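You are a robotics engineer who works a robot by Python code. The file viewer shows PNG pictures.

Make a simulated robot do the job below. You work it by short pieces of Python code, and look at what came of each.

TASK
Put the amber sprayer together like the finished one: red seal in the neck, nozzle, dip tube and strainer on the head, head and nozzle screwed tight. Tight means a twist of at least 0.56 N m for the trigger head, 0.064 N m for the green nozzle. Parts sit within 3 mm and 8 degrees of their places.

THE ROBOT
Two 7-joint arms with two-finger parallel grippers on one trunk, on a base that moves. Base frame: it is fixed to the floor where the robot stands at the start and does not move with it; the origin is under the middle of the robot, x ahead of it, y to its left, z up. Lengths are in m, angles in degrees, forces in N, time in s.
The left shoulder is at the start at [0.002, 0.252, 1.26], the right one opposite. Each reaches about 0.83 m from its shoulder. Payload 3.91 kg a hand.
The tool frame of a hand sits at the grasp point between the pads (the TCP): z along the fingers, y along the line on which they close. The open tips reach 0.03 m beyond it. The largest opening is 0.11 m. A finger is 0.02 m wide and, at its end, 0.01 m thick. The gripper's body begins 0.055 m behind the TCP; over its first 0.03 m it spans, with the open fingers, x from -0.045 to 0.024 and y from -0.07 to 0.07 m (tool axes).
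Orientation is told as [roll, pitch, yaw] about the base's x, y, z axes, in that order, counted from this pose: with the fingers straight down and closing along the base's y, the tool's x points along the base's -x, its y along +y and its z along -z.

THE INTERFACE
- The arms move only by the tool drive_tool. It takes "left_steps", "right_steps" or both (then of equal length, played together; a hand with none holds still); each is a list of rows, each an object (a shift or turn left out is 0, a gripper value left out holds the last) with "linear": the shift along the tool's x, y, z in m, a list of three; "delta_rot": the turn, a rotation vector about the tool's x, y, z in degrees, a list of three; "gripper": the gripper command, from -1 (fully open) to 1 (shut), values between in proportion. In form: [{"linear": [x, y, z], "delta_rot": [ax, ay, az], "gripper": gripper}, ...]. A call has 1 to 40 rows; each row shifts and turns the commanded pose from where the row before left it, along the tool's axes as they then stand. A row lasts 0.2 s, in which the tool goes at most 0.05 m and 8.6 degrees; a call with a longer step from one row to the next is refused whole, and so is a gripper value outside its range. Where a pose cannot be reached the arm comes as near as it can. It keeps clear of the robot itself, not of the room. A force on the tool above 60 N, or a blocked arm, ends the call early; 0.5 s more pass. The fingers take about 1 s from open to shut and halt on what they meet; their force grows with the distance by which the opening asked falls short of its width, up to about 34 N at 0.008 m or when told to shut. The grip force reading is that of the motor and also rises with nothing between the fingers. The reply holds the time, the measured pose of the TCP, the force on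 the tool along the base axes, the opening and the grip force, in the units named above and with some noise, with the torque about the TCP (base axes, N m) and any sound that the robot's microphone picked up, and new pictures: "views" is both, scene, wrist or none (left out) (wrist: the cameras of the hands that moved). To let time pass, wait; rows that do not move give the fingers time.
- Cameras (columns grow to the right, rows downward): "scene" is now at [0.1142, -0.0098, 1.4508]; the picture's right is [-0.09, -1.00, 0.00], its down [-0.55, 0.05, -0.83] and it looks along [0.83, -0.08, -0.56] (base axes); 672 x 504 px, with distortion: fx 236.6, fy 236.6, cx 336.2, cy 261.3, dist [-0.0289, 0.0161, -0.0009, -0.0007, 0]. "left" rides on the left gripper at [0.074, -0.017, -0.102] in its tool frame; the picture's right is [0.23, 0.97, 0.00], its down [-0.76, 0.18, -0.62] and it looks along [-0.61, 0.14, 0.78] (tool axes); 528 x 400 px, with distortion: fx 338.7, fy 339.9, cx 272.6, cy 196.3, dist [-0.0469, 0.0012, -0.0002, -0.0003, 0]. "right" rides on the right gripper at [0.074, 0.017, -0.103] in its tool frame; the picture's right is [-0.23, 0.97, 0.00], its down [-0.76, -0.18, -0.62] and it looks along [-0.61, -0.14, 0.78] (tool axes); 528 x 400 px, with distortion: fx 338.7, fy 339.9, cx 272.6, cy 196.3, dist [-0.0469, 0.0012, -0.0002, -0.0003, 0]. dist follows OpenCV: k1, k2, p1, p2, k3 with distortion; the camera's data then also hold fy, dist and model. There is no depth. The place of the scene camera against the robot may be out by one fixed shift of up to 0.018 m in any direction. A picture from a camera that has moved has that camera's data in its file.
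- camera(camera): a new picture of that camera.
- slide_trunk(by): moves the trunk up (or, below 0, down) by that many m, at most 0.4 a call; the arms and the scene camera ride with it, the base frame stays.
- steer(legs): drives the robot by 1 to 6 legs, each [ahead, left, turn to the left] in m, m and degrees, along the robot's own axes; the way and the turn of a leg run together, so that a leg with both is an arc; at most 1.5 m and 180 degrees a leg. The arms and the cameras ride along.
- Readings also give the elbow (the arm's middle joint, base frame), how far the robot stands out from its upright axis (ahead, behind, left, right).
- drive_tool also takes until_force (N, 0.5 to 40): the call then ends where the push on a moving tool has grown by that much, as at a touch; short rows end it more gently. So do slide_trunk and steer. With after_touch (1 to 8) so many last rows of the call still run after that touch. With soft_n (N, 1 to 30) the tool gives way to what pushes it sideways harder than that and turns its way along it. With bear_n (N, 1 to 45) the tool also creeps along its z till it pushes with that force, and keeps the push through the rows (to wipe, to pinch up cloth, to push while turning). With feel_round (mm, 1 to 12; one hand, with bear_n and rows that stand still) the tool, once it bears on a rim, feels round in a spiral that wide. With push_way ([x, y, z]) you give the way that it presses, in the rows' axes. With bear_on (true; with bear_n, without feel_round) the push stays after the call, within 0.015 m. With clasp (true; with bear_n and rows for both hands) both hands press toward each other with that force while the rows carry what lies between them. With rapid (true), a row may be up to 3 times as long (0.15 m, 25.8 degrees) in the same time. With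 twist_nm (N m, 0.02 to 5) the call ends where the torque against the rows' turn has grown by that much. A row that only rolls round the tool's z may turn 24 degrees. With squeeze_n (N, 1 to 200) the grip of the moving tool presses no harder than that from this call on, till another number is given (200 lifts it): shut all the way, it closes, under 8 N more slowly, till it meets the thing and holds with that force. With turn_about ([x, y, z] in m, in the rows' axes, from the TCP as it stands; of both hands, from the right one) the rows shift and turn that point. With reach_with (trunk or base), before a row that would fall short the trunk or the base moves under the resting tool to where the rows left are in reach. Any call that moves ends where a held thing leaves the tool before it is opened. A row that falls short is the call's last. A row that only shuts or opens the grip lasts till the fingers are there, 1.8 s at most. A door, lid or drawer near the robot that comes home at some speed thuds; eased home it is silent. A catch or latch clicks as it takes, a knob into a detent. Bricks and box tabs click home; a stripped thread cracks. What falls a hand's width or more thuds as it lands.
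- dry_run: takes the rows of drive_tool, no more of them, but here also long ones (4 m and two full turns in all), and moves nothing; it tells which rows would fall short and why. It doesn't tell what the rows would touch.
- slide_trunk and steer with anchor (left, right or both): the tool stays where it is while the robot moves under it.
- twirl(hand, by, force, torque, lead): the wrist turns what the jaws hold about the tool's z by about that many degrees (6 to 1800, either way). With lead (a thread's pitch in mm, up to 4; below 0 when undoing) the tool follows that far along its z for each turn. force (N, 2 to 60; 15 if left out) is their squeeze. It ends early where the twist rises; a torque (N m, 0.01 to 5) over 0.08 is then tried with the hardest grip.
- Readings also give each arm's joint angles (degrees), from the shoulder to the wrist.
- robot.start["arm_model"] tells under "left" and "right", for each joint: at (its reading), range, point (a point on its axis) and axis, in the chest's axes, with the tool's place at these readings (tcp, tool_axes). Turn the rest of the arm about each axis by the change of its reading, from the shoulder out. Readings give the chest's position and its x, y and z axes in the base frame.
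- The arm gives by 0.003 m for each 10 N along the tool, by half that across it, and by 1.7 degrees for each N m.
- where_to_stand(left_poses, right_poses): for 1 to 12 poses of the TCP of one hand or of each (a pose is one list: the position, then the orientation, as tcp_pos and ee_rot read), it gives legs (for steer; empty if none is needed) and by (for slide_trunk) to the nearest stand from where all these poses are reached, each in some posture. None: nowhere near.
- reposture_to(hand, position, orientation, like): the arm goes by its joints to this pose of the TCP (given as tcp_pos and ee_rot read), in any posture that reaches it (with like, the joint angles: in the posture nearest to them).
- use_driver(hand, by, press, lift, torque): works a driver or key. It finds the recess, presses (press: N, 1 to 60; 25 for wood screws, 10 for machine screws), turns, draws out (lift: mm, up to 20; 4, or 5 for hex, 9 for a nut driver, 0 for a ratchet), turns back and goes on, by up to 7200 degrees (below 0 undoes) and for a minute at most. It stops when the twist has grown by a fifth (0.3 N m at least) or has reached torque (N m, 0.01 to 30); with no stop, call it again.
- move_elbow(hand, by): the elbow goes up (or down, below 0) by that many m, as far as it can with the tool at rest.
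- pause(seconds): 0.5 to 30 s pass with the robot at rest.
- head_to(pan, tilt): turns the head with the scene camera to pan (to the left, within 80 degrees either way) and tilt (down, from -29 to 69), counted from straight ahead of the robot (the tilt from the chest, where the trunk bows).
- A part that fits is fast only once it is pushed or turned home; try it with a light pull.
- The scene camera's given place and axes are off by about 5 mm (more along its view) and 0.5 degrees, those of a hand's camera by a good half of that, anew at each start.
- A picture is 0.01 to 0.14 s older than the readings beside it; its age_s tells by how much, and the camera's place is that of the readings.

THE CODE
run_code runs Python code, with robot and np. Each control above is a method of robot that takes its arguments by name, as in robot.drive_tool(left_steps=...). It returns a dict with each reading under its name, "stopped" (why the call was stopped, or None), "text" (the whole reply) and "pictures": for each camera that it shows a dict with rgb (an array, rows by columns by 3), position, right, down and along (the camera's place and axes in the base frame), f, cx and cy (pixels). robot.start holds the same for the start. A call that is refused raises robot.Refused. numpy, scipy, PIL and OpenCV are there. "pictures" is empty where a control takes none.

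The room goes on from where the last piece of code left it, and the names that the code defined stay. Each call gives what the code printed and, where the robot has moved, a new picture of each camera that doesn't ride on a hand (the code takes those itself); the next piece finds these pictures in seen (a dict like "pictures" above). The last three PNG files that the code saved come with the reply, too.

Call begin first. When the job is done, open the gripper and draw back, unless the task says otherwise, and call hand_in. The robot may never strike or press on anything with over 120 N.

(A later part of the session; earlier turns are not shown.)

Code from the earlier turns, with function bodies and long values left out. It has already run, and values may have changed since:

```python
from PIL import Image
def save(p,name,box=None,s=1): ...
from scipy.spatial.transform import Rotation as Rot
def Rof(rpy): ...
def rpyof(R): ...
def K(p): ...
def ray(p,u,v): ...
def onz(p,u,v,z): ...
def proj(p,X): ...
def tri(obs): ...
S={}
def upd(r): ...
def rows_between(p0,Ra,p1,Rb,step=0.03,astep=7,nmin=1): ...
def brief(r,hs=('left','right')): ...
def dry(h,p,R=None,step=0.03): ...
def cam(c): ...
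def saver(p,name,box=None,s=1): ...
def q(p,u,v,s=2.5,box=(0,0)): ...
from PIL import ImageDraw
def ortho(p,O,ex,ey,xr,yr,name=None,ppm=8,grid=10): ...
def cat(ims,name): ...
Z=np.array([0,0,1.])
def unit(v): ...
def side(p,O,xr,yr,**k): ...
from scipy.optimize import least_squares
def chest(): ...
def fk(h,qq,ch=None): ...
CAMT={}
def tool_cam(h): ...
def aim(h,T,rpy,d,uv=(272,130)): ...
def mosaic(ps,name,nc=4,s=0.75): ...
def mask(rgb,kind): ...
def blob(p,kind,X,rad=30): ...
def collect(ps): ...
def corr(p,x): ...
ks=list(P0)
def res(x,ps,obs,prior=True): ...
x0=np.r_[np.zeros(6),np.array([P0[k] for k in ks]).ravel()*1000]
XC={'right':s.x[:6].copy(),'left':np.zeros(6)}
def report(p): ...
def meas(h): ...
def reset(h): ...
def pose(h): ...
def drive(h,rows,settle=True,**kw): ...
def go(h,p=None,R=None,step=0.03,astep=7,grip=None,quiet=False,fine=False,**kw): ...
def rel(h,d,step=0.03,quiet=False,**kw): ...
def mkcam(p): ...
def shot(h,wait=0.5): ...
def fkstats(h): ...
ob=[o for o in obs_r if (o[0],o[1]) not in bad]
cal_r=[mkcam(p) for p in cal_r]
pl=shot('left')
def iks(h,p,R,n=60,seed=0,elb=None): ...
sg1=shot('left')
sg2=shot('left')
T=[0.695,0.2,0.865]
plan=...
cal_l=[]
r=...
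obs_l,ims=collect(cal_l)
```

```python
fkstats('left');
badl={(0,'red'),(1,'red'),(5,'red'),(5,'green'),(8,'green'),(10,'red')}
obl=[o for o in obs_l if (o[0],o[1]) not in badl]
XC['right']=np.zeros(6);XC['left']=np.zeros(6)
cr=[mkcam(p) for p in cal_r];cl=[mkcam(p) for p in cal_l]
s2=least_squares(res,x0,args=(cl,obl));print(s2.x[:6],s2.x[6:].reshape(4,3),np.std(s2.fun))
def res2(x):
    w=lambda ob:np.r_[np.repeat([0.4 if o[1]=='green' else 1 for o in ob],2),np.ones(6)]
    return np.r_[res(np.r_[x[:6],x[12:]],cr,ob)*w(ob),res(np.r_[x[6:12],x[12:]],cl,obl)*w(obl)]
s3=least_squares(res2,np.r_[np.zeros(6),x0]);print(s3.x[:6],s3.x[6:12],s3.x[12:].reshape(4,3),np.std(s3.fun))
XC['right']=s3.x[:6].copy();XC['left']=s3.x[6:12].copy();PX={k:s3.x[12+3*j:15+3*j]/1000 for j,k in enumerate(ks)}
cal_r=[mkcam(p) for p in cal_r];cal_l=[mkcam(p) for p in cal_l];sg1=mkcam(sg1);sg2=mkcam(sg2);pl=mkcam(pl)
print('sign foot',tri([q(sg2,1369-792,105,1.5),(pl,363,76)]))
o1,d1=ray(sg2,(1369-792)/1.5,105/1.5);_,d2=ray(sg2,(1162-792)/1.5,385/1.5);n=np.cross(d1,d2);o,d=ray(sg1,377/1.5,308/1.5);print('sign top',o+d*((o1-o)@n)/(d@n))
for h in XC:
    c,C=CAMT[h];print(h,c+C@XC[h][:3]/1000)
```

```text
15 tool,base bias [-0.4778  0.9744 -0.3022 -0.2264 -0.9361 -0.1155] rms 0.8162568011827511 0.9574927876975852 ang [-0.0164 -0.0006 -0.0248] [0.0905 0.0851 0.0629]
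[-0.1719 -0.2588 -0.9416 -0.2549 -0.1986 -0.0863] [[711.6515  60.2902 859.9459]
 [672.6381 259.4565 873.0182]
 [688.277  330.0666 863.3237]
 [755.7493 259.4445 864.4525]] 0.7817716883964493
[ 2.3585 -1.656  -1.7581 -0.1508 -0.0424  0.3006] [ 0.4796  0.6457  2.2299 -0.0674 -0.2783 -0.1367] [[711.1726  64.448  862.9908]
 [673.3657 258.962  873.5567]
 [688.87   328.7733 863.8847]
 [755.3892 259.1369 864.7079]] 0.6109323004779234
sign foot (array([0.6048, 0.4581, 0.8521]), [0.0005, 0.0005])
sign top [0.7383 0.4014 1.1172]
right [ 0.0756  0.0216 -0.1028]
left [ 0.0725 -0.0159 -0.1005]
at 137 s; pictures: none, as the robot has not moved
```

```python
def crop(p,box,s,marks=None):
    im=Image.fromarray(p['rgb']).crop(box);im=im.resize((int(im.width*s),int(im.height*s)),Image.BICUBIC);d=ImageDraw.Draw(im)
    if marks is not None:
        for u,v in marks:
            x=(u-box[0]+.5)*s-.5;y=(v-box[1]+.5)*s-.5;d.line([x-5,y,x+5,y],fill=(255,0,255));d.line([x,y-5,x,y+5],fill=(255,0,255))
    return im
def tp(p,X):
    t,R=p['tool'];return proj(p,t+np.atleast_2d(X)@R.T/1000)
pts=[[x,y,30] for y in(-55,55) for x in(-10,10)]
p=cal_r[2];print(tp(p,pts));a=crop(p,(115,145,175,205),12,tp(p,pts));b=crop(p,(375,90,435,150),12,tp(p,pts));cat([a,b],'a.png')
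p=cal_l[4];print(tp(p,pts));a=crop(p,(100,85,160,145),12,tp(p,pts));b=crop(p,(370,140,430,200),12,tp(p,pts));cat([a,b],'b.png')
```

```text
[[161.5353 187.2718]
 [142.9847 153.4969]
 [388.6169 141.647 ]
 [387.2974 100.1923]]
[[143.7719 137.3699]
 [143.8111  94.2008]
 [378.5074 184.0081]
 [396.9756 148.7651]]
at 137 s; pictures: a.png, b.png
```

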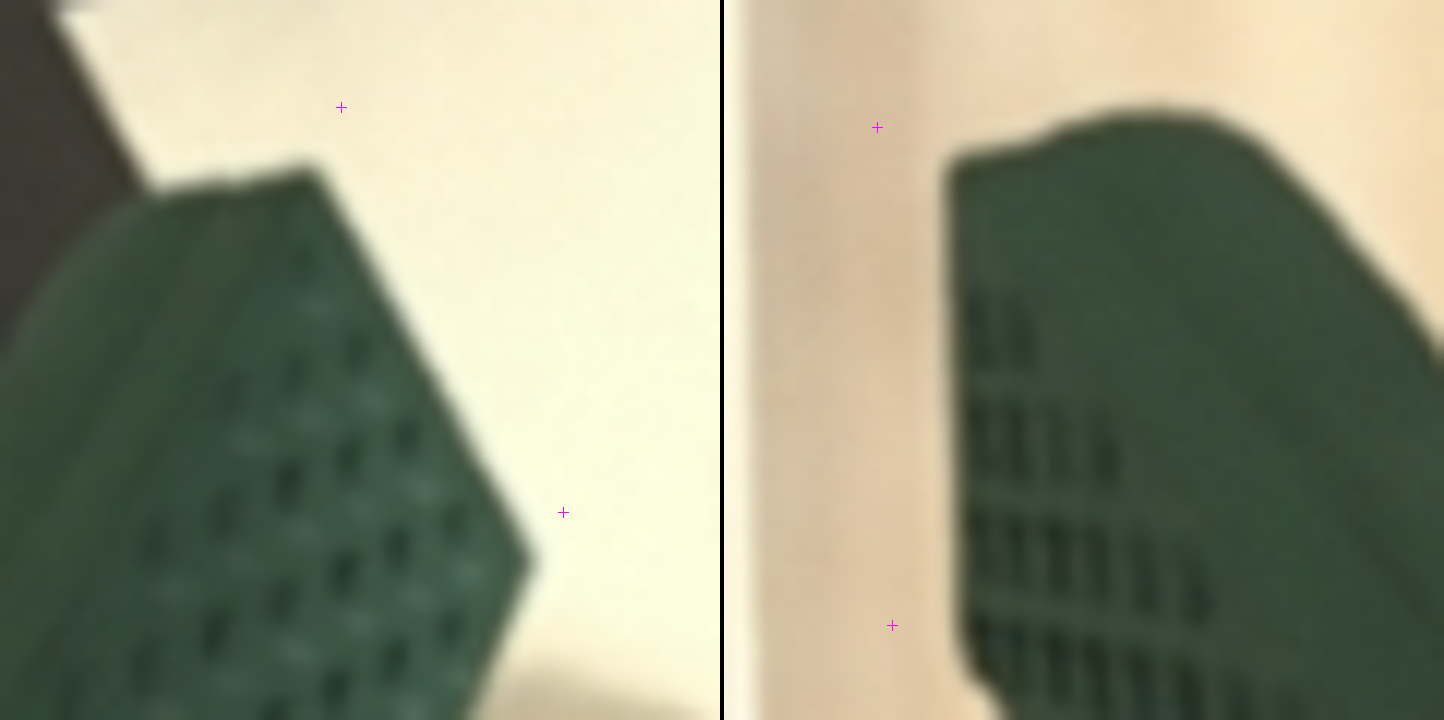

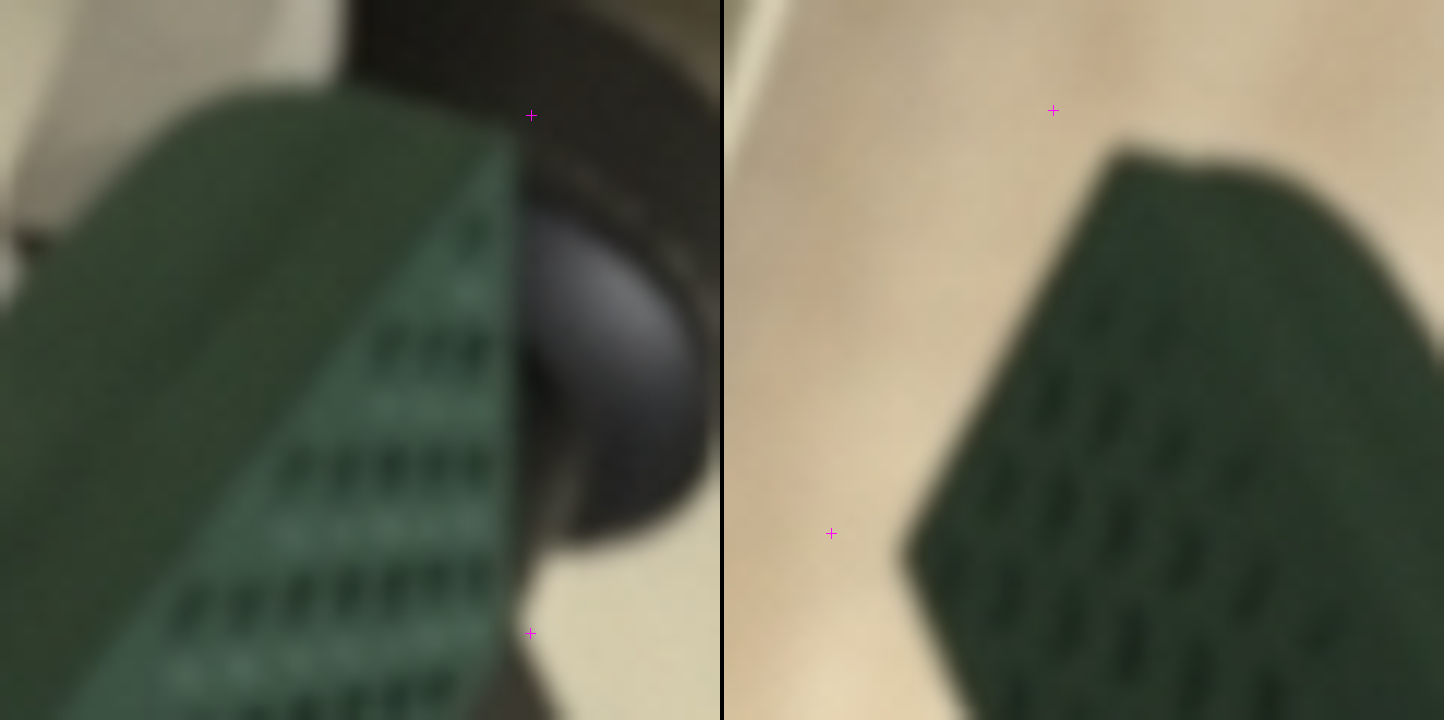

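```python
def grip(h,w=None,g=None,quiet=False,**kw):
    if g is None: g=1-2*w/0.11
    r=drive(h,[{'gripper':float(g)}],**kw)
    if not quiet: brief(r,(h,))
    return r
go('left',[0.6,0.2,1.05],[0,0,-6],quiet=True)
grip('left',0.02);grip('right',0.02)
fl=shot('left');fr=shot('right')
pts=[[x,y,30] for y in(-10,10) for x in(-10,10)]
cat([crop(fr,(215,110,315,190),9,tp(fr,pts))],'a.png');cat([crop(fl,(220,105,320,185),9,tp(fl,pts))],'b.png')
```

```text
t=139.4 stopped=None
 left p=[0.6015, 0.2002, 1.0494] rpy=[-0.1, 0.2, -6.0] F=[0.1, 0.2, 0.9] M=[-0.01, 0.01, -0.03] w=0.0201 gf=0.1
 {'left_mean force': [-0.2, 0.13, -0.07], 'right_mean force': [-0.02, 0.1, 0.08], "left joints allow a turn about the tool's z of": [60.0, -300.0], 'stops so far': 1}
t=140.6 stopped=None
 right p=[0.4988, -0.0805, 1.1] rpy=[0.2, -0.2, -6.1] F=[-0.8, 0.0, 0.1] M=[0.02, -0.01, 0.02] w=0.02 gf=0.1
 {'left_mean force': [-0.1, 0.21, 0.11], 'right_mean force': [0.07, -0.04, -0.05], "right joints allow a turn about the tool's z of": [100.0, -230.0], 'stops so far': 1}
at 142 s; pictures: scene, a.png, b.png
```

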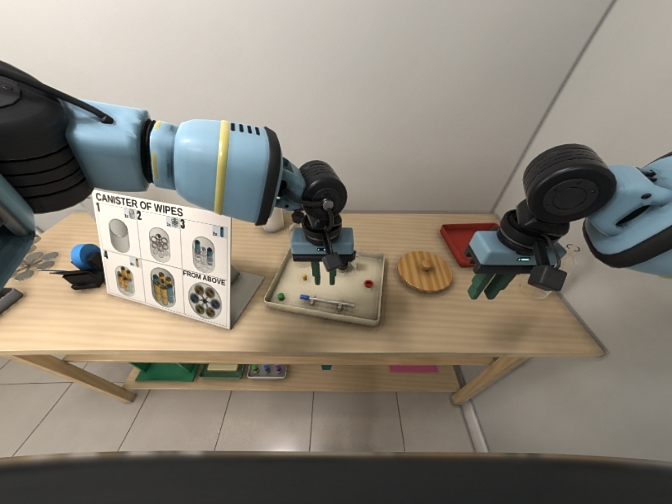

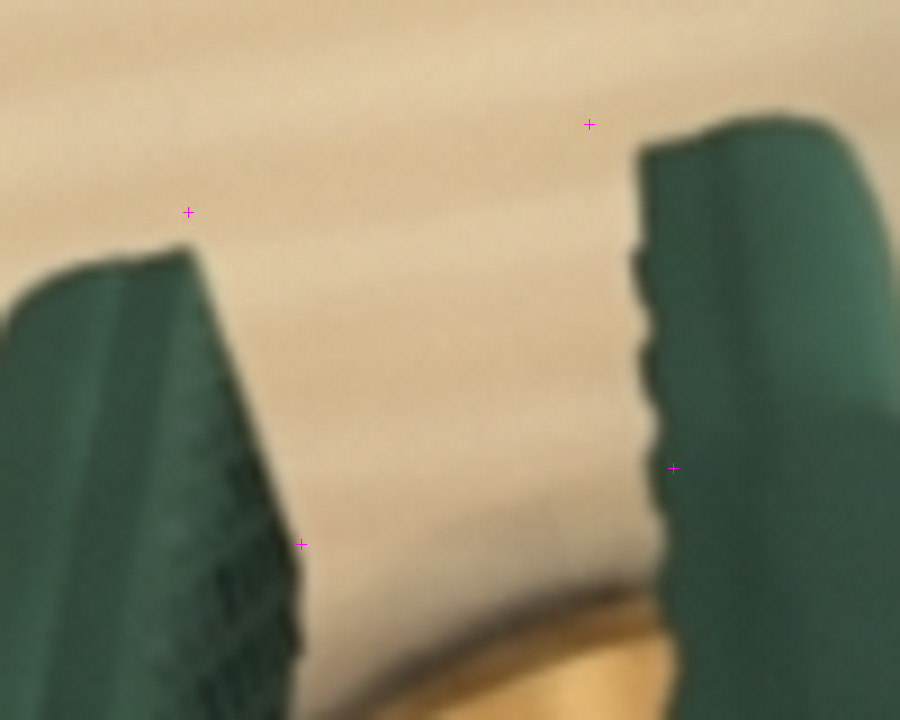

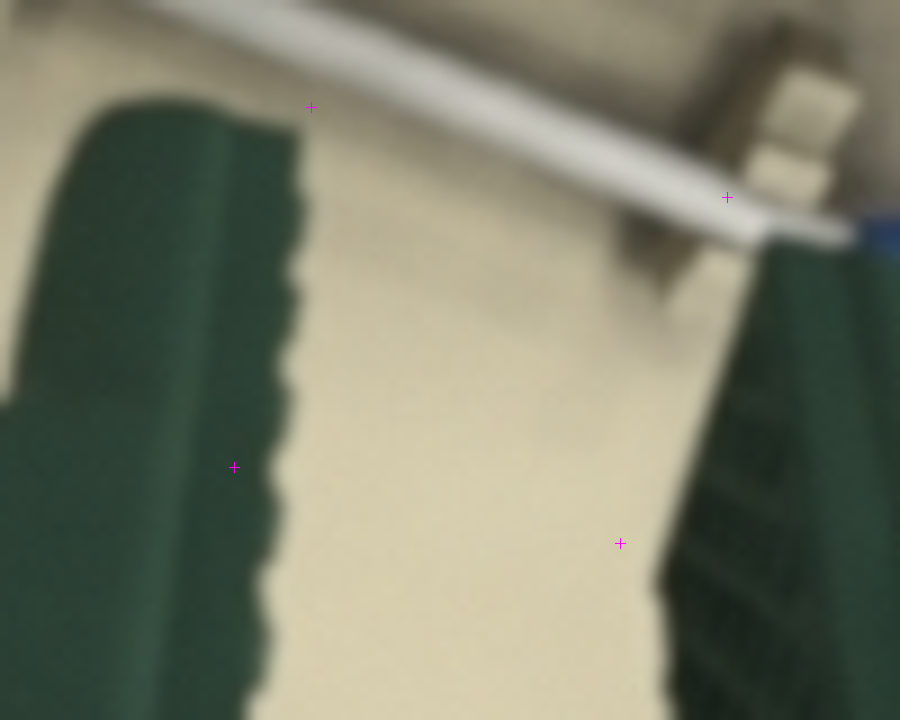

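```python
def uvq(u,v,s,box): return np.array([(u+.5)/s-.5+box[0],(v+.5)/s-.5+box[1]])
FO={'right':[(+1,-1,109.7,uvq(316,160,12,(115,145))),(-1,-1,109.7,uvq(538,560,12,(115,145))),(+1,1,109.7,uvq(946-724,158,12,(375,90))),(-1,1,109.7,uvq(958-724,650,12,(375,90))),
  (1,-1,20,uvq(191,244,9,(215,110))),(-1,-1,20,uvq(303,572,9,(215,110))),(1,1,20,uvq(636,148,9,(215,110)))],
 'left':[(1,-1,110,uvq(520,130,12,(100,85))),(1,1,110,uvq(1116-724,142,12,(370,140))),(-1,1,110,uvq(896-724,553,12,(370,140))),
  (1,-1,20.1,uvq(302,128,9,(220,105))),(1,1,20.1,uvq(762,233,9,(220,105))),(-1,1,20.1,uvq(654,580,9,(220,105)))]}
XC['right']=np.zeros(6);XC['left']=np.zeros(6)
cr=[mkcam(p) for p in cal_r];cl=[mkcam(p) for p in cal_l]
def toolcam(h,x):
    c,C=CAMT[h];p=dict(cr[0]);p['position']=c;p['right'],p['down'],p['along']=C.T;return corr(p,x)
def res3(x):
    a,zt,dl=x[24:27];out=[res2(x[:24])]
    for h,xx in(('right',x[:6]),('left',x[6:12])):
        p=toolcam(h,xx)
        for sx,sy,w,uv in FO[h]: out.append((proj(p,np.array([sx*a,sy*(w/2+dl),zt])/1000)[0]-uv)*1.5)
    out.append([(zt-30)/1.5])
    return np.concatenate(out)
s4=least_squares(res3,np.r_[s3.x,10,30,1]);print(s4.x[:6],s4.x[6:12],s4.x[12:24].reshape(4,3),s4.x[24:],np.std(s4.fun));print(s4.fun[-27:].round(1))
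XC['right']=s4.x[:6].copy();XC['left']=s4.x[6:12].copy();PX={k:s4.x[12+3*j:15+3*j]/1000 for j,k in enumerate(ks)}
cal_r=[mkcam(p) for p in cal_r];cal_l=[mkcam(p) for p in cal_l]
for h in XC:
    c,C=CAMT[h];print(h,c+C@XC[h][:3]/1000)
```

```text
[ 0.5561 -2.0087 -0.6831 -0.1345  0.2603  0.5144] [-0.2675  0.1058  2.6177 -0.1028 -0.1485 -0.074 ] [[710.8563  64.9169 862.4936]
 [673.3208 258.6922 873.2615]
 [688.8086 328.4328 863.753 ]
 [755.2657 258.9122 864.3751]] [ 9.8152 28.2233  0.8993] 0.6339988303751982
[-0.1 -0.4  0.1 -0.2 -0.4  0.3 -0.8  0.5 -0.  -0.1 -0.1  0.  -0.  -0.3
 -1.2  0.6  0.3  0.1 -0.3  0.8  0.4  0.4  0.5 -0.7  0.3 -1.6 -1.2]
right [ 0.0756  0.0198 -0.1018]
left [ 0.0725 -0.0167 -0.0998]
at 142 s; pictures: none, as the robot has not moved
```

```python
go('left',[0.52,0.33,1.15],[0,0,-6],quiet=True,grip=-1)
def wallgap(p): return p[1]-(-0.455-0.09*p[0])
def gosafe(h,p,R,n=3,**kw):
    p0,Ra=pose(h);p=np.array(p,float)
    if np.shape(R)==(3,): R=Rof(R)
    rv=Rot.from_matrix(Ra.T@R).as_rotvec()
    for i in range(1,n+1):
        r=go(h,p0+(p-p0)*i/n,Ra@Rot.from_rotvec(rv*i/n).as_matrix(),quiet=True,**kw)
        g=wallgap(S['right_elbow'])
        if r['stopped'] or g<0.125: print('halt, elbow gap',g);break
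    brief(r,(h,));print(' elbow',S[h+'_elbow'],'gap',round(g,3),S[h+'_joint angles']);return r
grip('right',g=-1,quiet=True)
gosafe('right',[0.62,-0.2,1.1],[0,-30,-70],4)
b1=shot('right');save(b1,'a.png',None,2)
```

```text
t=148.8 stopped=None
 right p=[0.6212, -0.1978, 1.1017] rpy=[0.0, -29.8, -70.0] F=[0.3, -0.3, -0.8] M=[-0.01, -0.01, -0.02] w=0.1102 gf=0.0
 {"right joints allow a turn about the tool's z of": [70.0, -290.0], 'stops so far': 1}
 elbow [0.353, -0.3048, 1.2384] gap 0.182 [89.7, 49.9, -79.5, 101.4, 58.4, -107.4, 109.1]
at 149 s; pictures: scene, a.png
```

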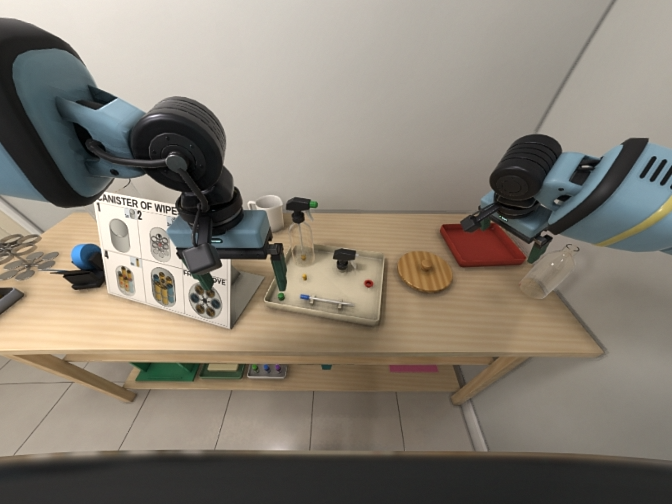

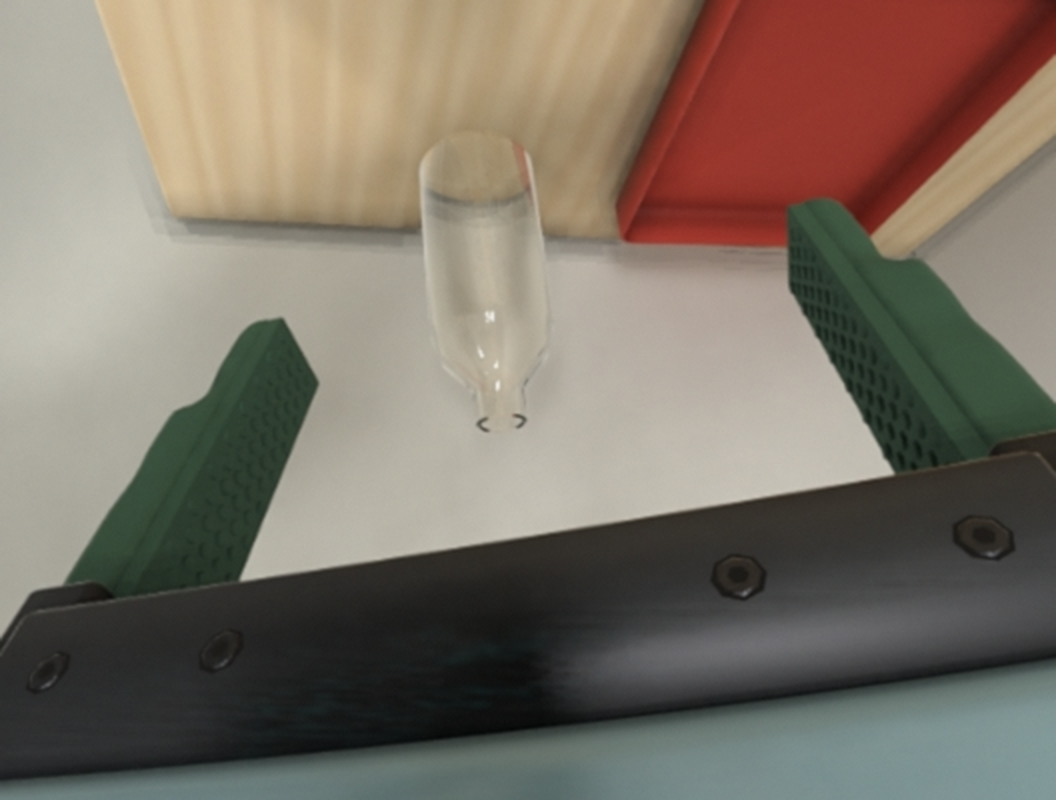

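```python
print(onz(b1,87,108,0.848),onz(b1,310,119,0.848),onz(b1,238,83,0.848))
gosafe('right',[0.64,-0.33,1.11],[0,-25,-70],3)
b2=shot('right');save(b2,'a.png',None,2)
cat([crop(b1,(220,180,280,240),10)],'b.png')
```

```text
[ 0.4443 -0.4777  0.848 ] [ 0.7612 -0.5118  0.848 ] [ 0.6431 -0.4306  0.848 ]
t=151.8 stopped=None
 right p=[0.6413, -0.3295, 1.1113] rpy=[0.4, -24.8, -70.2] F=[-0.2, -0.8, 0.1] M=[-0.02, -0.01, 0.01] w=0.1102 gf=0.0
 {"right joints allow a turn about the tool's z of": [90.0, -260.0], 'stops so far': 1}
 elbow [0.3182, -0.3312, 1.2434] gap 0.152 [90.9, 57.3, -77.3, 83.7, 61.0, -96.3, 86.8]
at 152 s; pictures: scene, a.png, b.png
```

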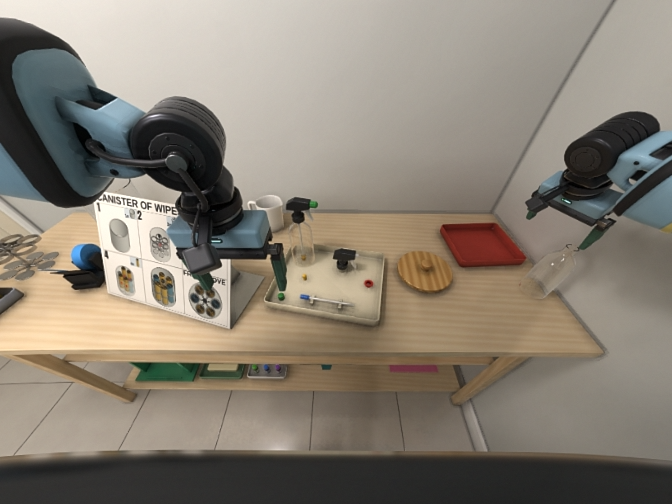

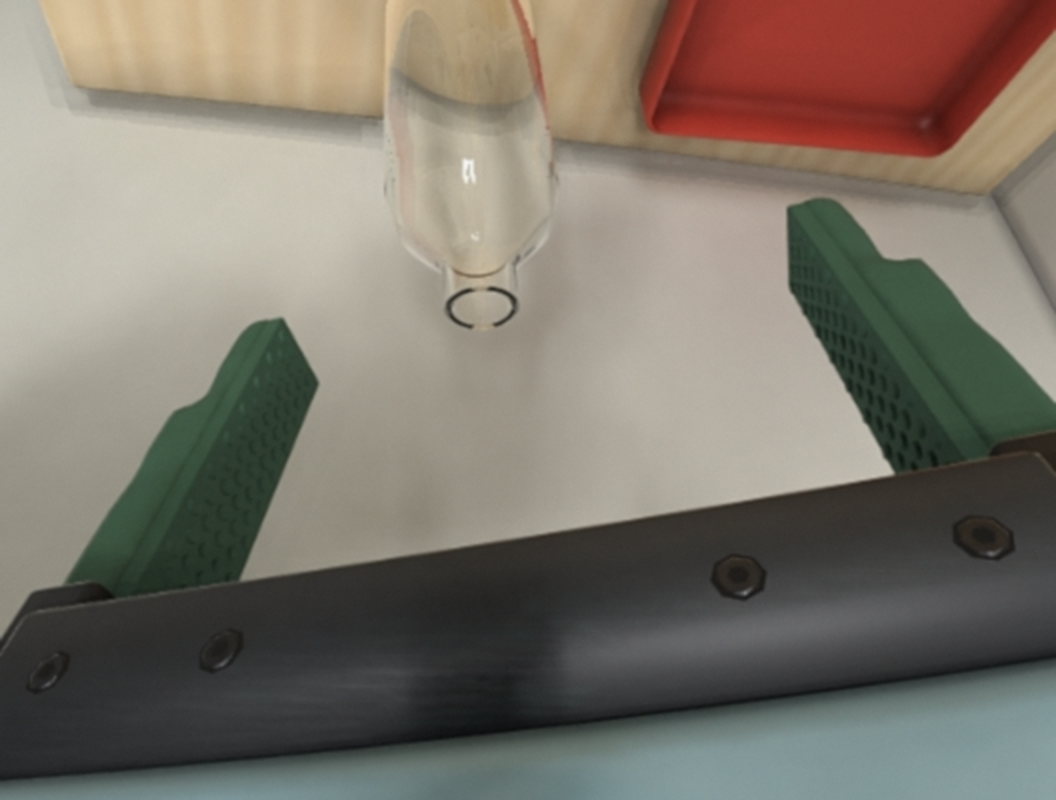

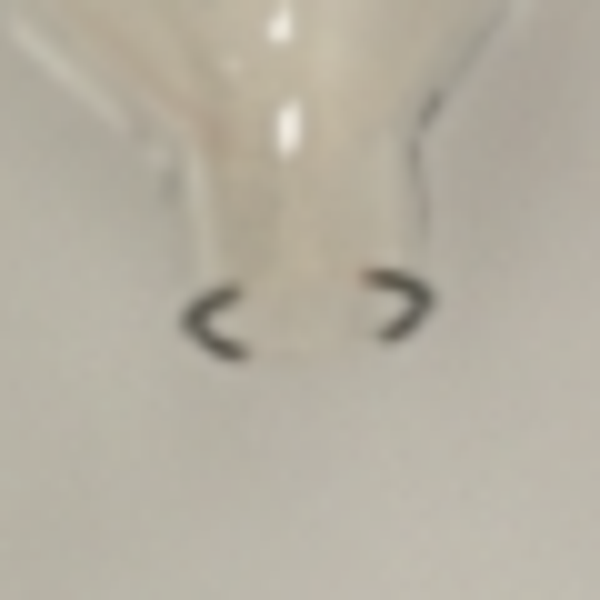

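```python
NK,e=tri([q(b1,308,313,10,(220,180)),q(b2,482,307.5,2)]);print(NK,e)
print('table corner',tri([q(b1,174,216,2),q(b2,76,86,2)]), 'back corner',tri([q(b1,1056,140,2),q(b2,992,194,2)]))
print(onz(b2,250,65,0.848),onz(b2,496,97,0.848))
cat([side(b1,[NK[0],NK[1],0.85],(-50,50),(-20,200),ppm=4),side(b2,[NK[0],NK[1],0.85],(-30,30),(140,200),ppm=12,grid=5)],'a.png')
Rg=Rof([0,-40,-80]);pg=NK-Z*0.009-Rg[:,2]*0.016;print(pg,pg-0.19*Rg[:,2])
dry('right',pg,Rg)
```

```text
[ 0.6422 -0.4305  1.0244] [0.0002, 0.0002]
table corner (array([ 0.4438, -0.4785,  0.8468]), [0.0002, 0.0002]) back corner (array([0.272 , 0.0884, 1.3989]), [0.0562, 0.0562])
[ 0.6695 -0.5015  0.848 ] [ 1.0493 -0.542   0.848 ]
[ 0.6405 -0.4204  1.0277] [ 0.6192 -0.3001  1.1732]
every row is in reach
at 152 s; pictures: scene, a.png
```

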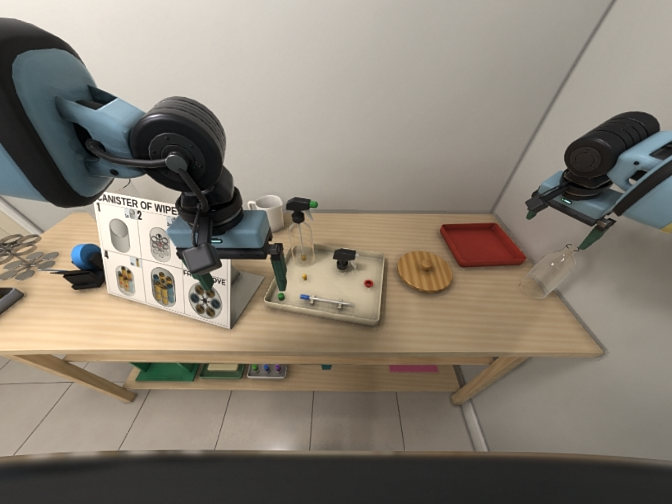

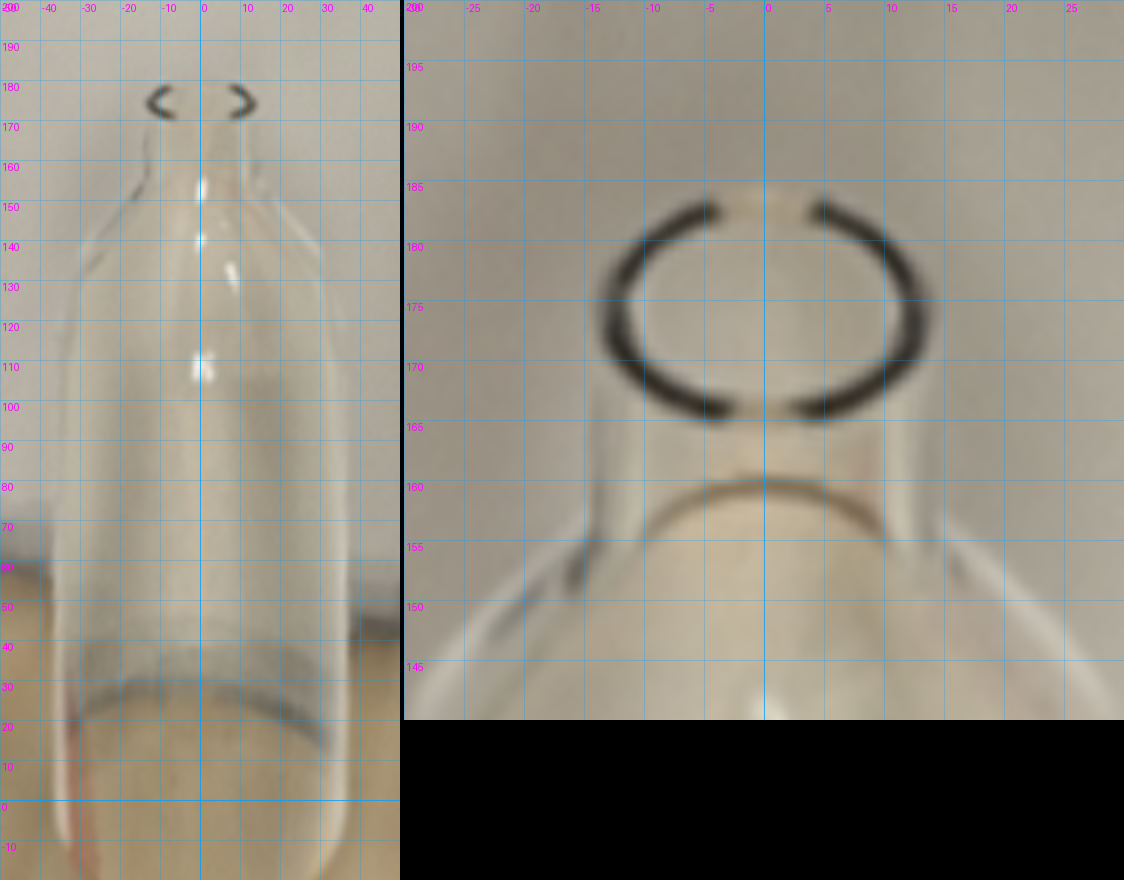

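```python
pg=NK-Z*0.005-Rg[:,2]*0.020
grip('right',0.06,quiet=True)
gosafe('right',pg-Rg[:,2]*0.05,Rg,3)
r=go('right',pg,Rg,step=0.01,until_force=4);print(S['right_elbow'],wallgap(S['right_elbow']))
p=shot('right');save(p,'a.png',None,2)
```

```text
t=155.2 stopped=None
 right p=[0.6346, -0.3842, 1.0731] rpy=[-0.2, -39.9, -79.9] F=[1.2, 0.6, -0.4] M=[0.0, -0.01, -0.03] w=0.0598 gf=0.0
 {"right joints allow a turn about the tool's z of": [80.0, -280.0], 'stops so far': 1}
 elbow [0.3127, -0.3303, 1.2284] gap 0.153 [87.6, 57.7, -83.9, 81.9, 45.8, -93.6, 97.4]
t=157.6 stopped=None
 right p=[0.6414, -0.4184, 1.0357] rpy=[-0.3, -40.0, -79.8] F=[-0.3, 0.6, 0.0] M=[0.04, -0.02, 0.03] w=0.0598 gf=0.1
 {"right joints allow a turn about the tool's z of": [80.0, -280.0], 'stops so far': 1}
[0.3123, -0.3275, 1.2181] 0.155607
at 158 s; pictures: scene, a.png
```

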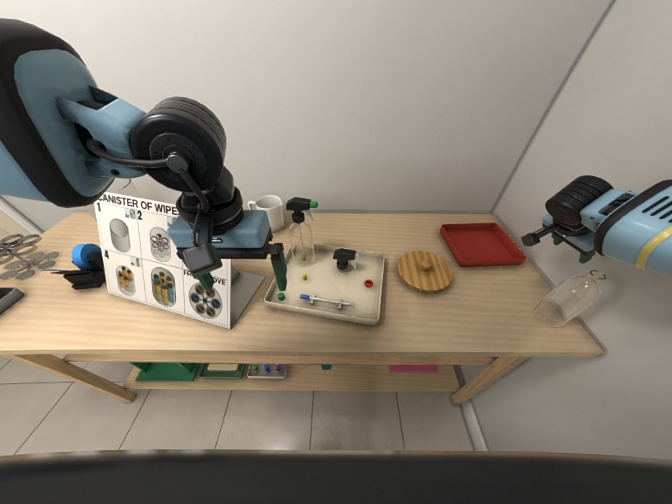

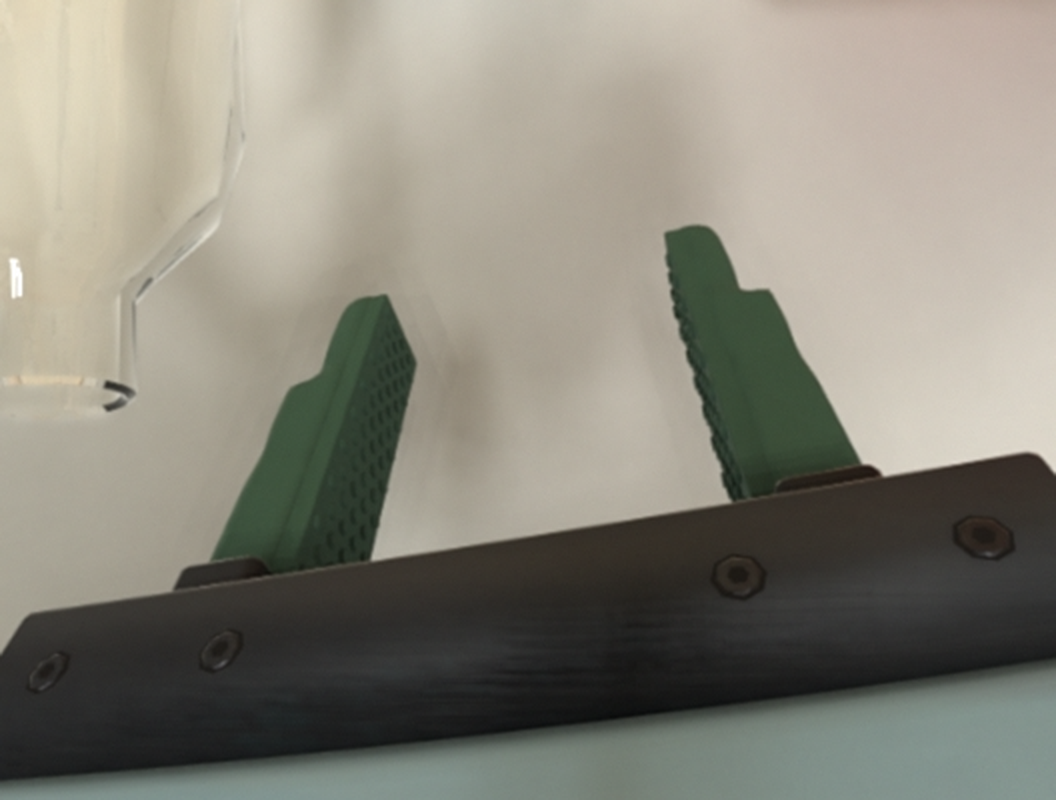

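```python
print(r['text'])
m0=p
r=go('right',pg-Rg[:,2]*0.08,Rg,step=0.01)
m1=shot('right');m2=shot('right',2)
mosaic([m1,m2],'a.png',2,1.5)
ps=shot('scene',0);save(ps,'b.png',(490,220,650,370),6)
```

```text
t: 157.6
left_tcp_pos: [0.5211, 0.331, 1.1476]
left_ee_rot: [0.2, 0.0, -6.0]
left_force: [-0.2, 0.7, 0.2]
left_moment: [-0.01, 0.01, 0.02]
left_grip_width: 0.11
left_finger_force: 0.0
left_joint angles: [131.0, 39.8, -114.7, 122.8, -68.5, 75.8, -105.5]
left_elbow: [0.4454, 0.622, 1.4061]
right_tcp_pos: [0.6414, -0.4184, 1.0357]
right_ee_rot: [-0.3, -40.0, -79.8]
right_force: [-0.3, 0.6, 0.0]
right_moment: [0.04, -0.02, 0.03]
right_grip_width: 0.0598
right_finger_force: 0.1
right_joint angles: [83.8, 56.7, -84.1, 74.1, 44.5, -86.0, 95.0]
right_elbow: [0.3123, -0.3275, 1.2181]
right joints allow a turn about the tool's z of: [80.0, -280.0]
trunk travel left (down, up): [-0.515, 0.0]
robot x, y, heading: [0.1639, 0.2097, -6.2]
stands out: [0.587, 0.28, 0.518, 0.606]
chest position: [0.1459, 0.2065, 1.2622]
chest axes: [[0.9879, -0.1042, -0.1152], [0.1049, 0.9945, 0.0001], [0.1146, -0.0122, 0.9933]]
head pan, tilt: [-0.1, 44.9]
stops so far: 1
t=160.3 stopped=None
 right p=[0.6314, -0.367, 1.0961] rpy=[0.3, -40.1, -80.2] F=[-0.4, 0.2, 0.2] M=[-0.04, 0.02, -0.04] w=0.0598 gf=0.0
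 {"right joints allow a turn about the tool's z of": [80.0, -280.0], 'stops so far': 1}
at 163 s; pictures: scene, a.png, b.png
```

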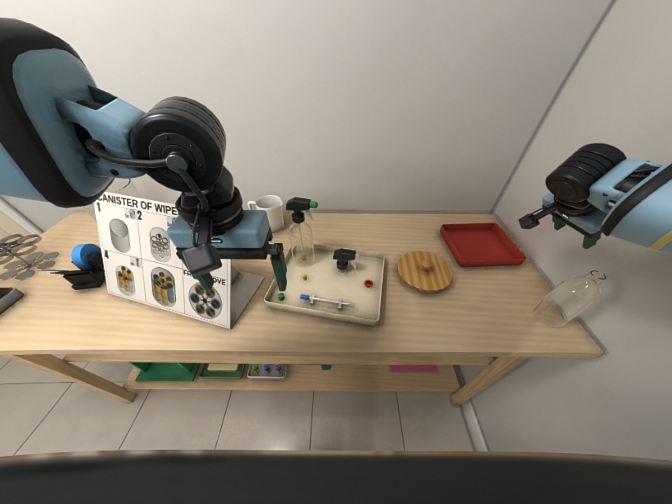

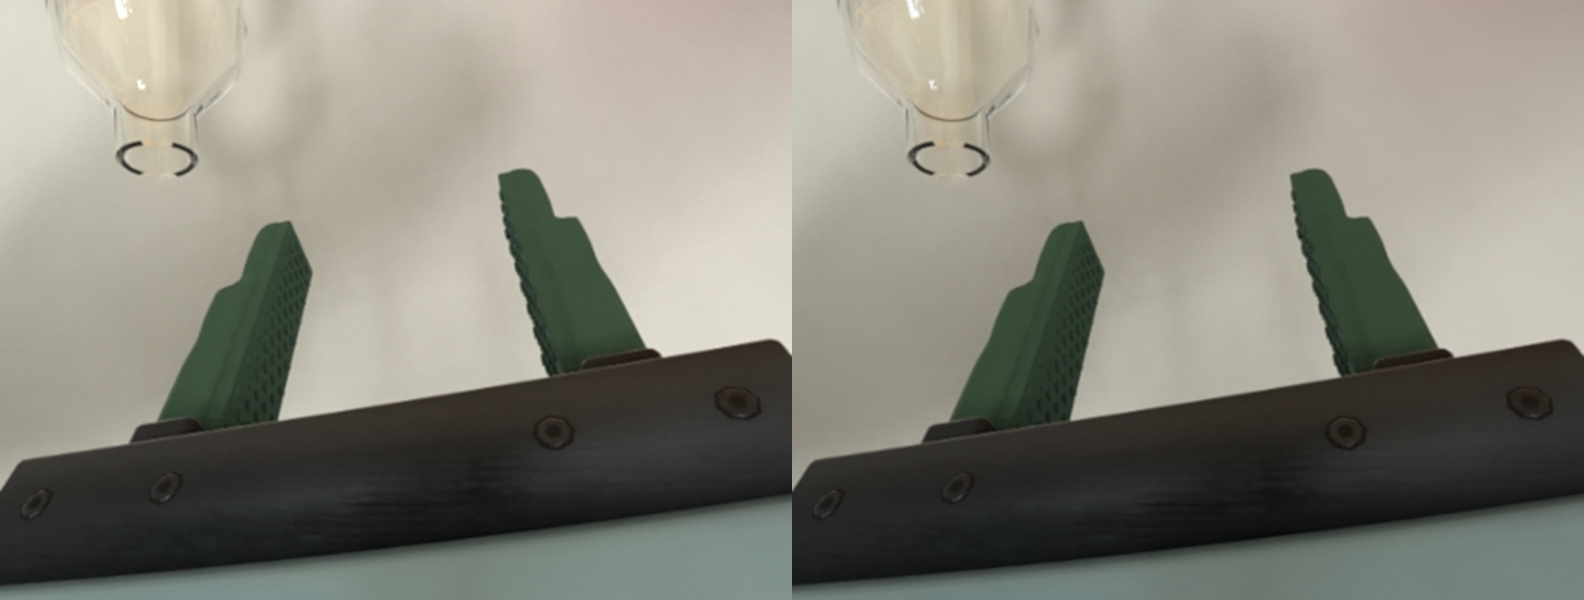

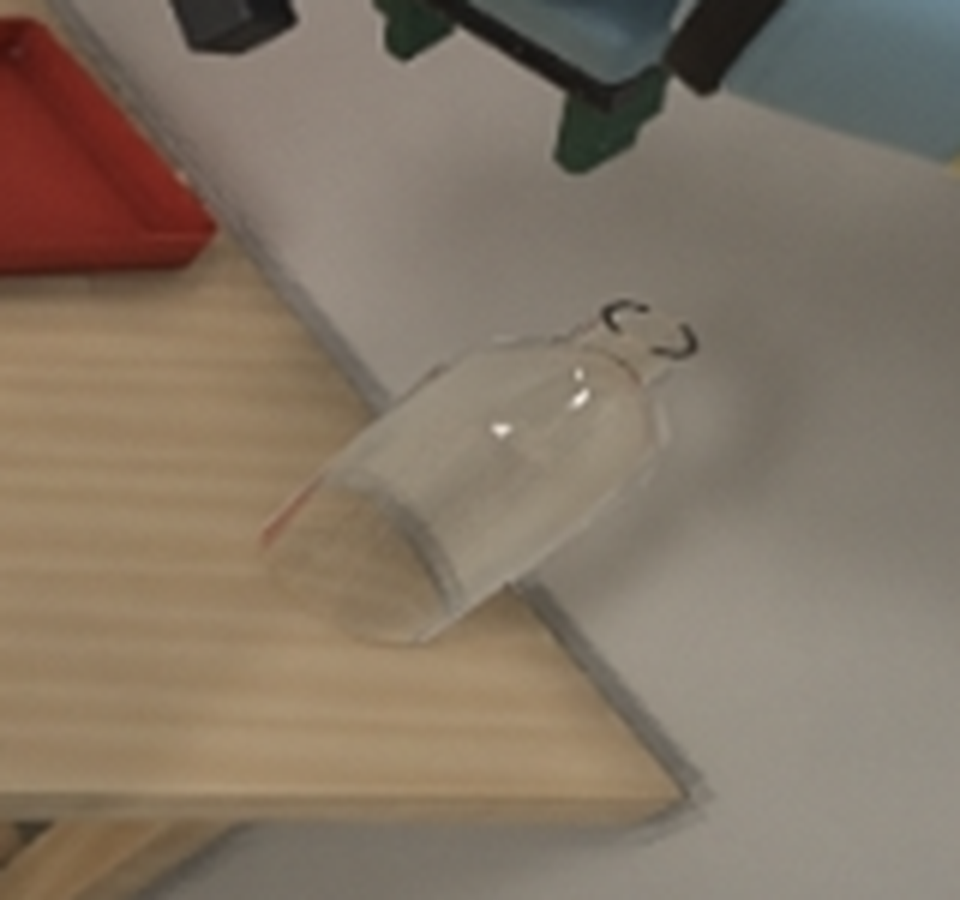

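```python
NK=onz(m2,157/1.5-.17,158.5/1.5-.17,1.0244);print(NK, tri([q(m2,157,158.5,1.5),q(m0,58,396,2)]))
pg=NK-Z*0.005-Rg[:,2]*0.020
gosafe('right',pg-Rg[:,2]*0.07,Rg,3)
m3=shot('right');crop(m3,(0,0,528,400),2,proj(m3,NK)).save('a.png')
```

```text
[ 0.5514 -0.4125  1.0244] (array([ 0.5518, -0.4132,  1.0247]), [0.0008, 0.0008])
halt, elbow gap 0.123201
t=164.5 stopped=None
 right p=[0.5718, -0.3588, 1.0908] rpy=[-0.2, -40.1, -80.1] F=[0.0, 0.7, -0.6] M=[0.02, -0.05, 0.01] w=0.0598 gf=0.1
 {"right joints allow a turn about the tool's z of": [70.0, -280.0], 'stops so far': 1}
 elbow [0.2689, -0.356, 1.2385] gap 0.123 [87.1, 66.7, -81.7, 100.7, 47.5, -101.7, 103.8]
at 165 s; pictures: scene, a.png
```

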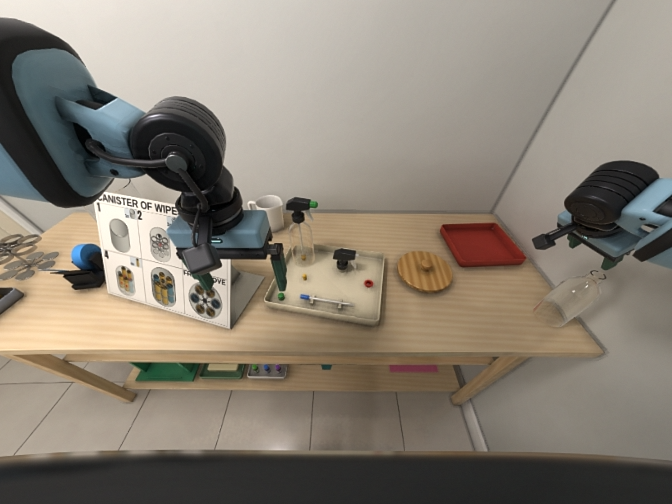

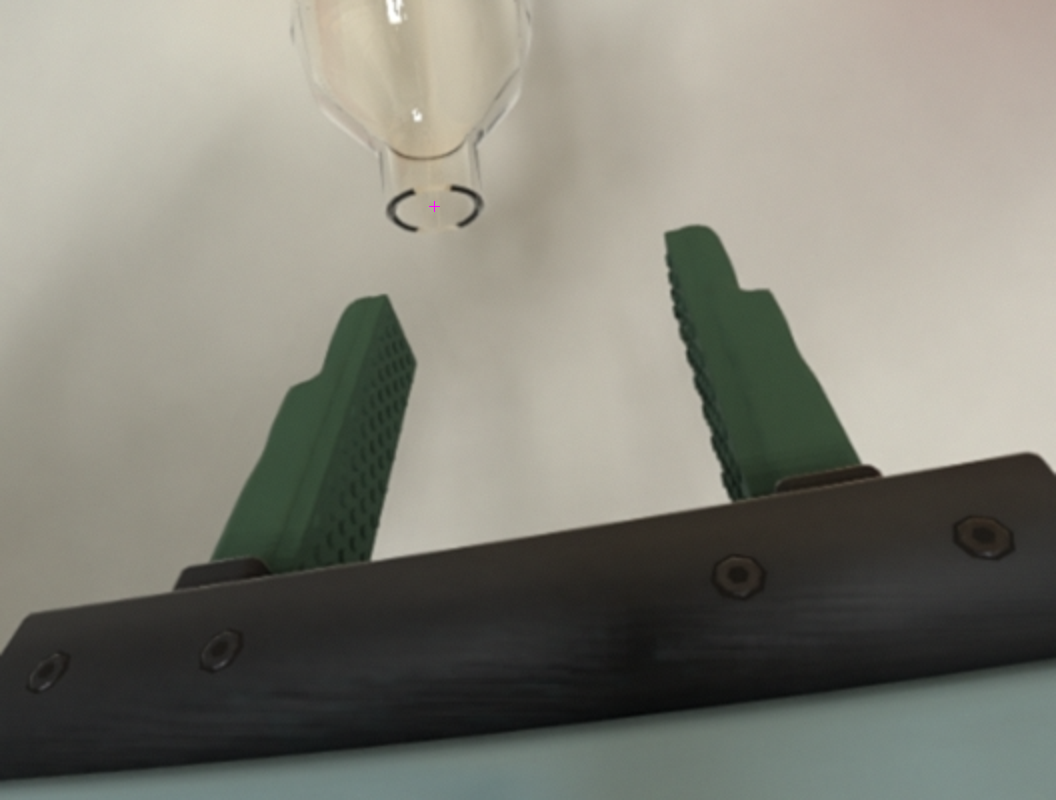

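```python
r=upd(robot.move_elbow(hand='right',by=0.1));reset('right');print(r['stopped'],S['right_elbow'],wallgap(S['right_elbow']),S['right_joint angles'])
gosafe('right',pg-Rg[:,2]*0.04,Rg,3)
m3=shot('right');crop(m3,(0,0,528,400),2,proj(m3,NK)).save('a.png')
```

```text
None [0.2771, -0.3417, 1.34] 0.138239 [127.9, 60.0, -136.3, 100.7, 64.0, -84.7, 115.5]
halt, elbow gap 0.12244700000000003
t=168.3 stopped=None
 right p=[0.5535, -0.3677, 1.0745] rpy=[0.0, -39.8, -80.1] F=[0.8, -0.3, 0.4] M=[0.0, -0.01, 0.03] w=0.0598 gf=0.0
 {"right joints allow a turn about the tool's z of": [60.0, -290.0], 'stops so far': 1}
 elbow [0.2583, -0.3558, 1.3139] gap 0.122 [122.5, 65.7, -130.9, 103.4, 58.8, -86.1, 114.6]
at 169 s; pictures: scene, a.png
```

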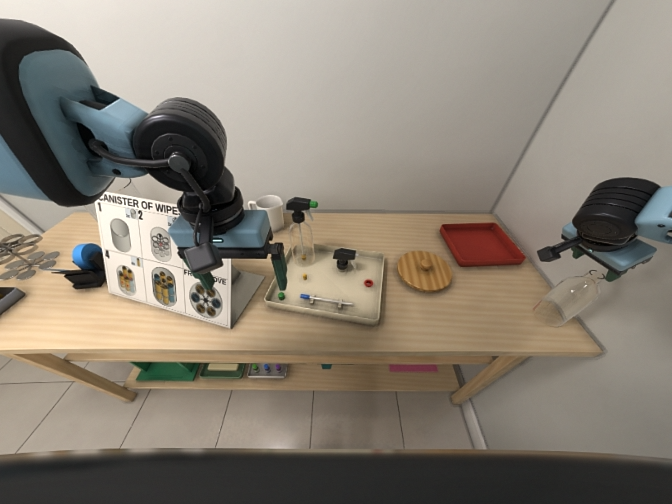

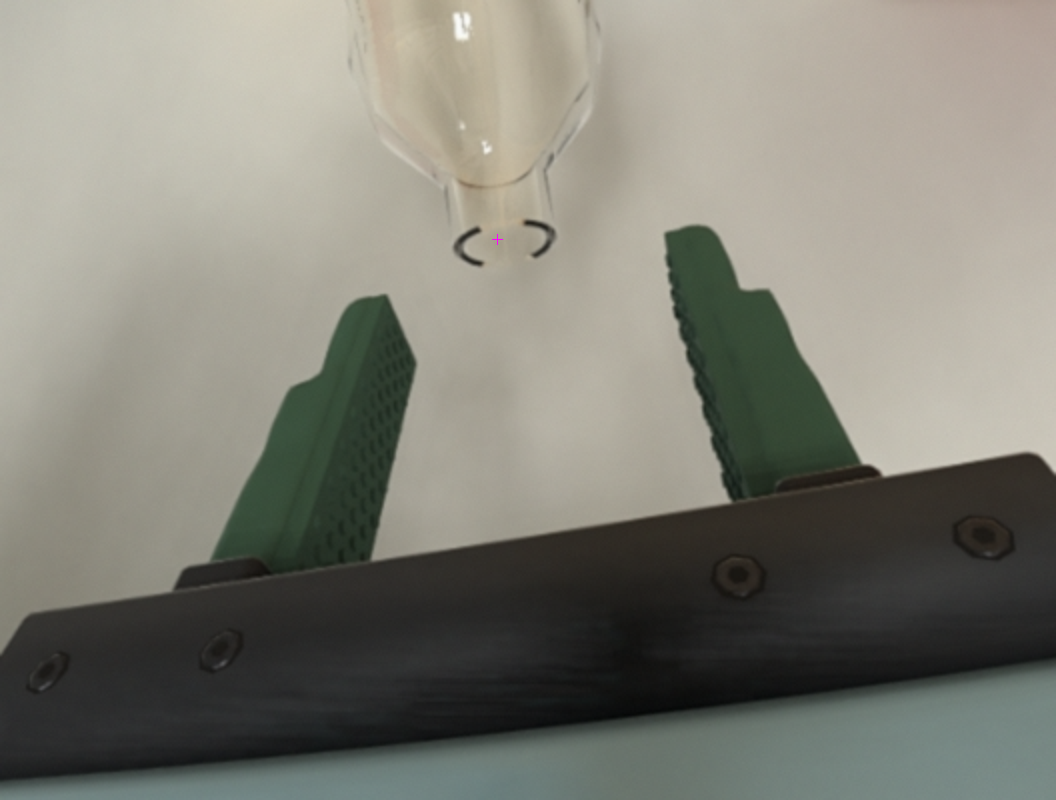

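```python
NK=onz(m3,504.5/2-.25,243/2-.25,1.0244);print(NK);pg=NK-Z*0.005-Rg[:,2]*0.020
r=go('right',pg-Rg[:,2]*0.03,Rg,step=0.01,quiet=True);print(wallgap(S['right_elbow']))
r=go('right',pg,Rg,step=0.01,until_force=4);print(wallgap(S['right_elbow']))
m4=shot('right');crop(m4,(0,0,528,400),2,proj(m4,NK)).save('a.png')
```

```text
[ 0.553  -0.4154  1.0244]
0.11733000000000005
t=171.4 stopped=None
 right p=[0.5507, -0.4025, 1.0331] rpy=[-0.3, -40.3, -79.6] F=[0.2, 0.3, 0.6] M=[-0.01, -0.01, 0.02] w=0.0598 gf=0.0
 {"right joints allow a turn about the tool's z of": [60.0, -290.0], 'stops so far': 1}
0.11617500000000003
at 172 s; pictures: scene, a.png
```

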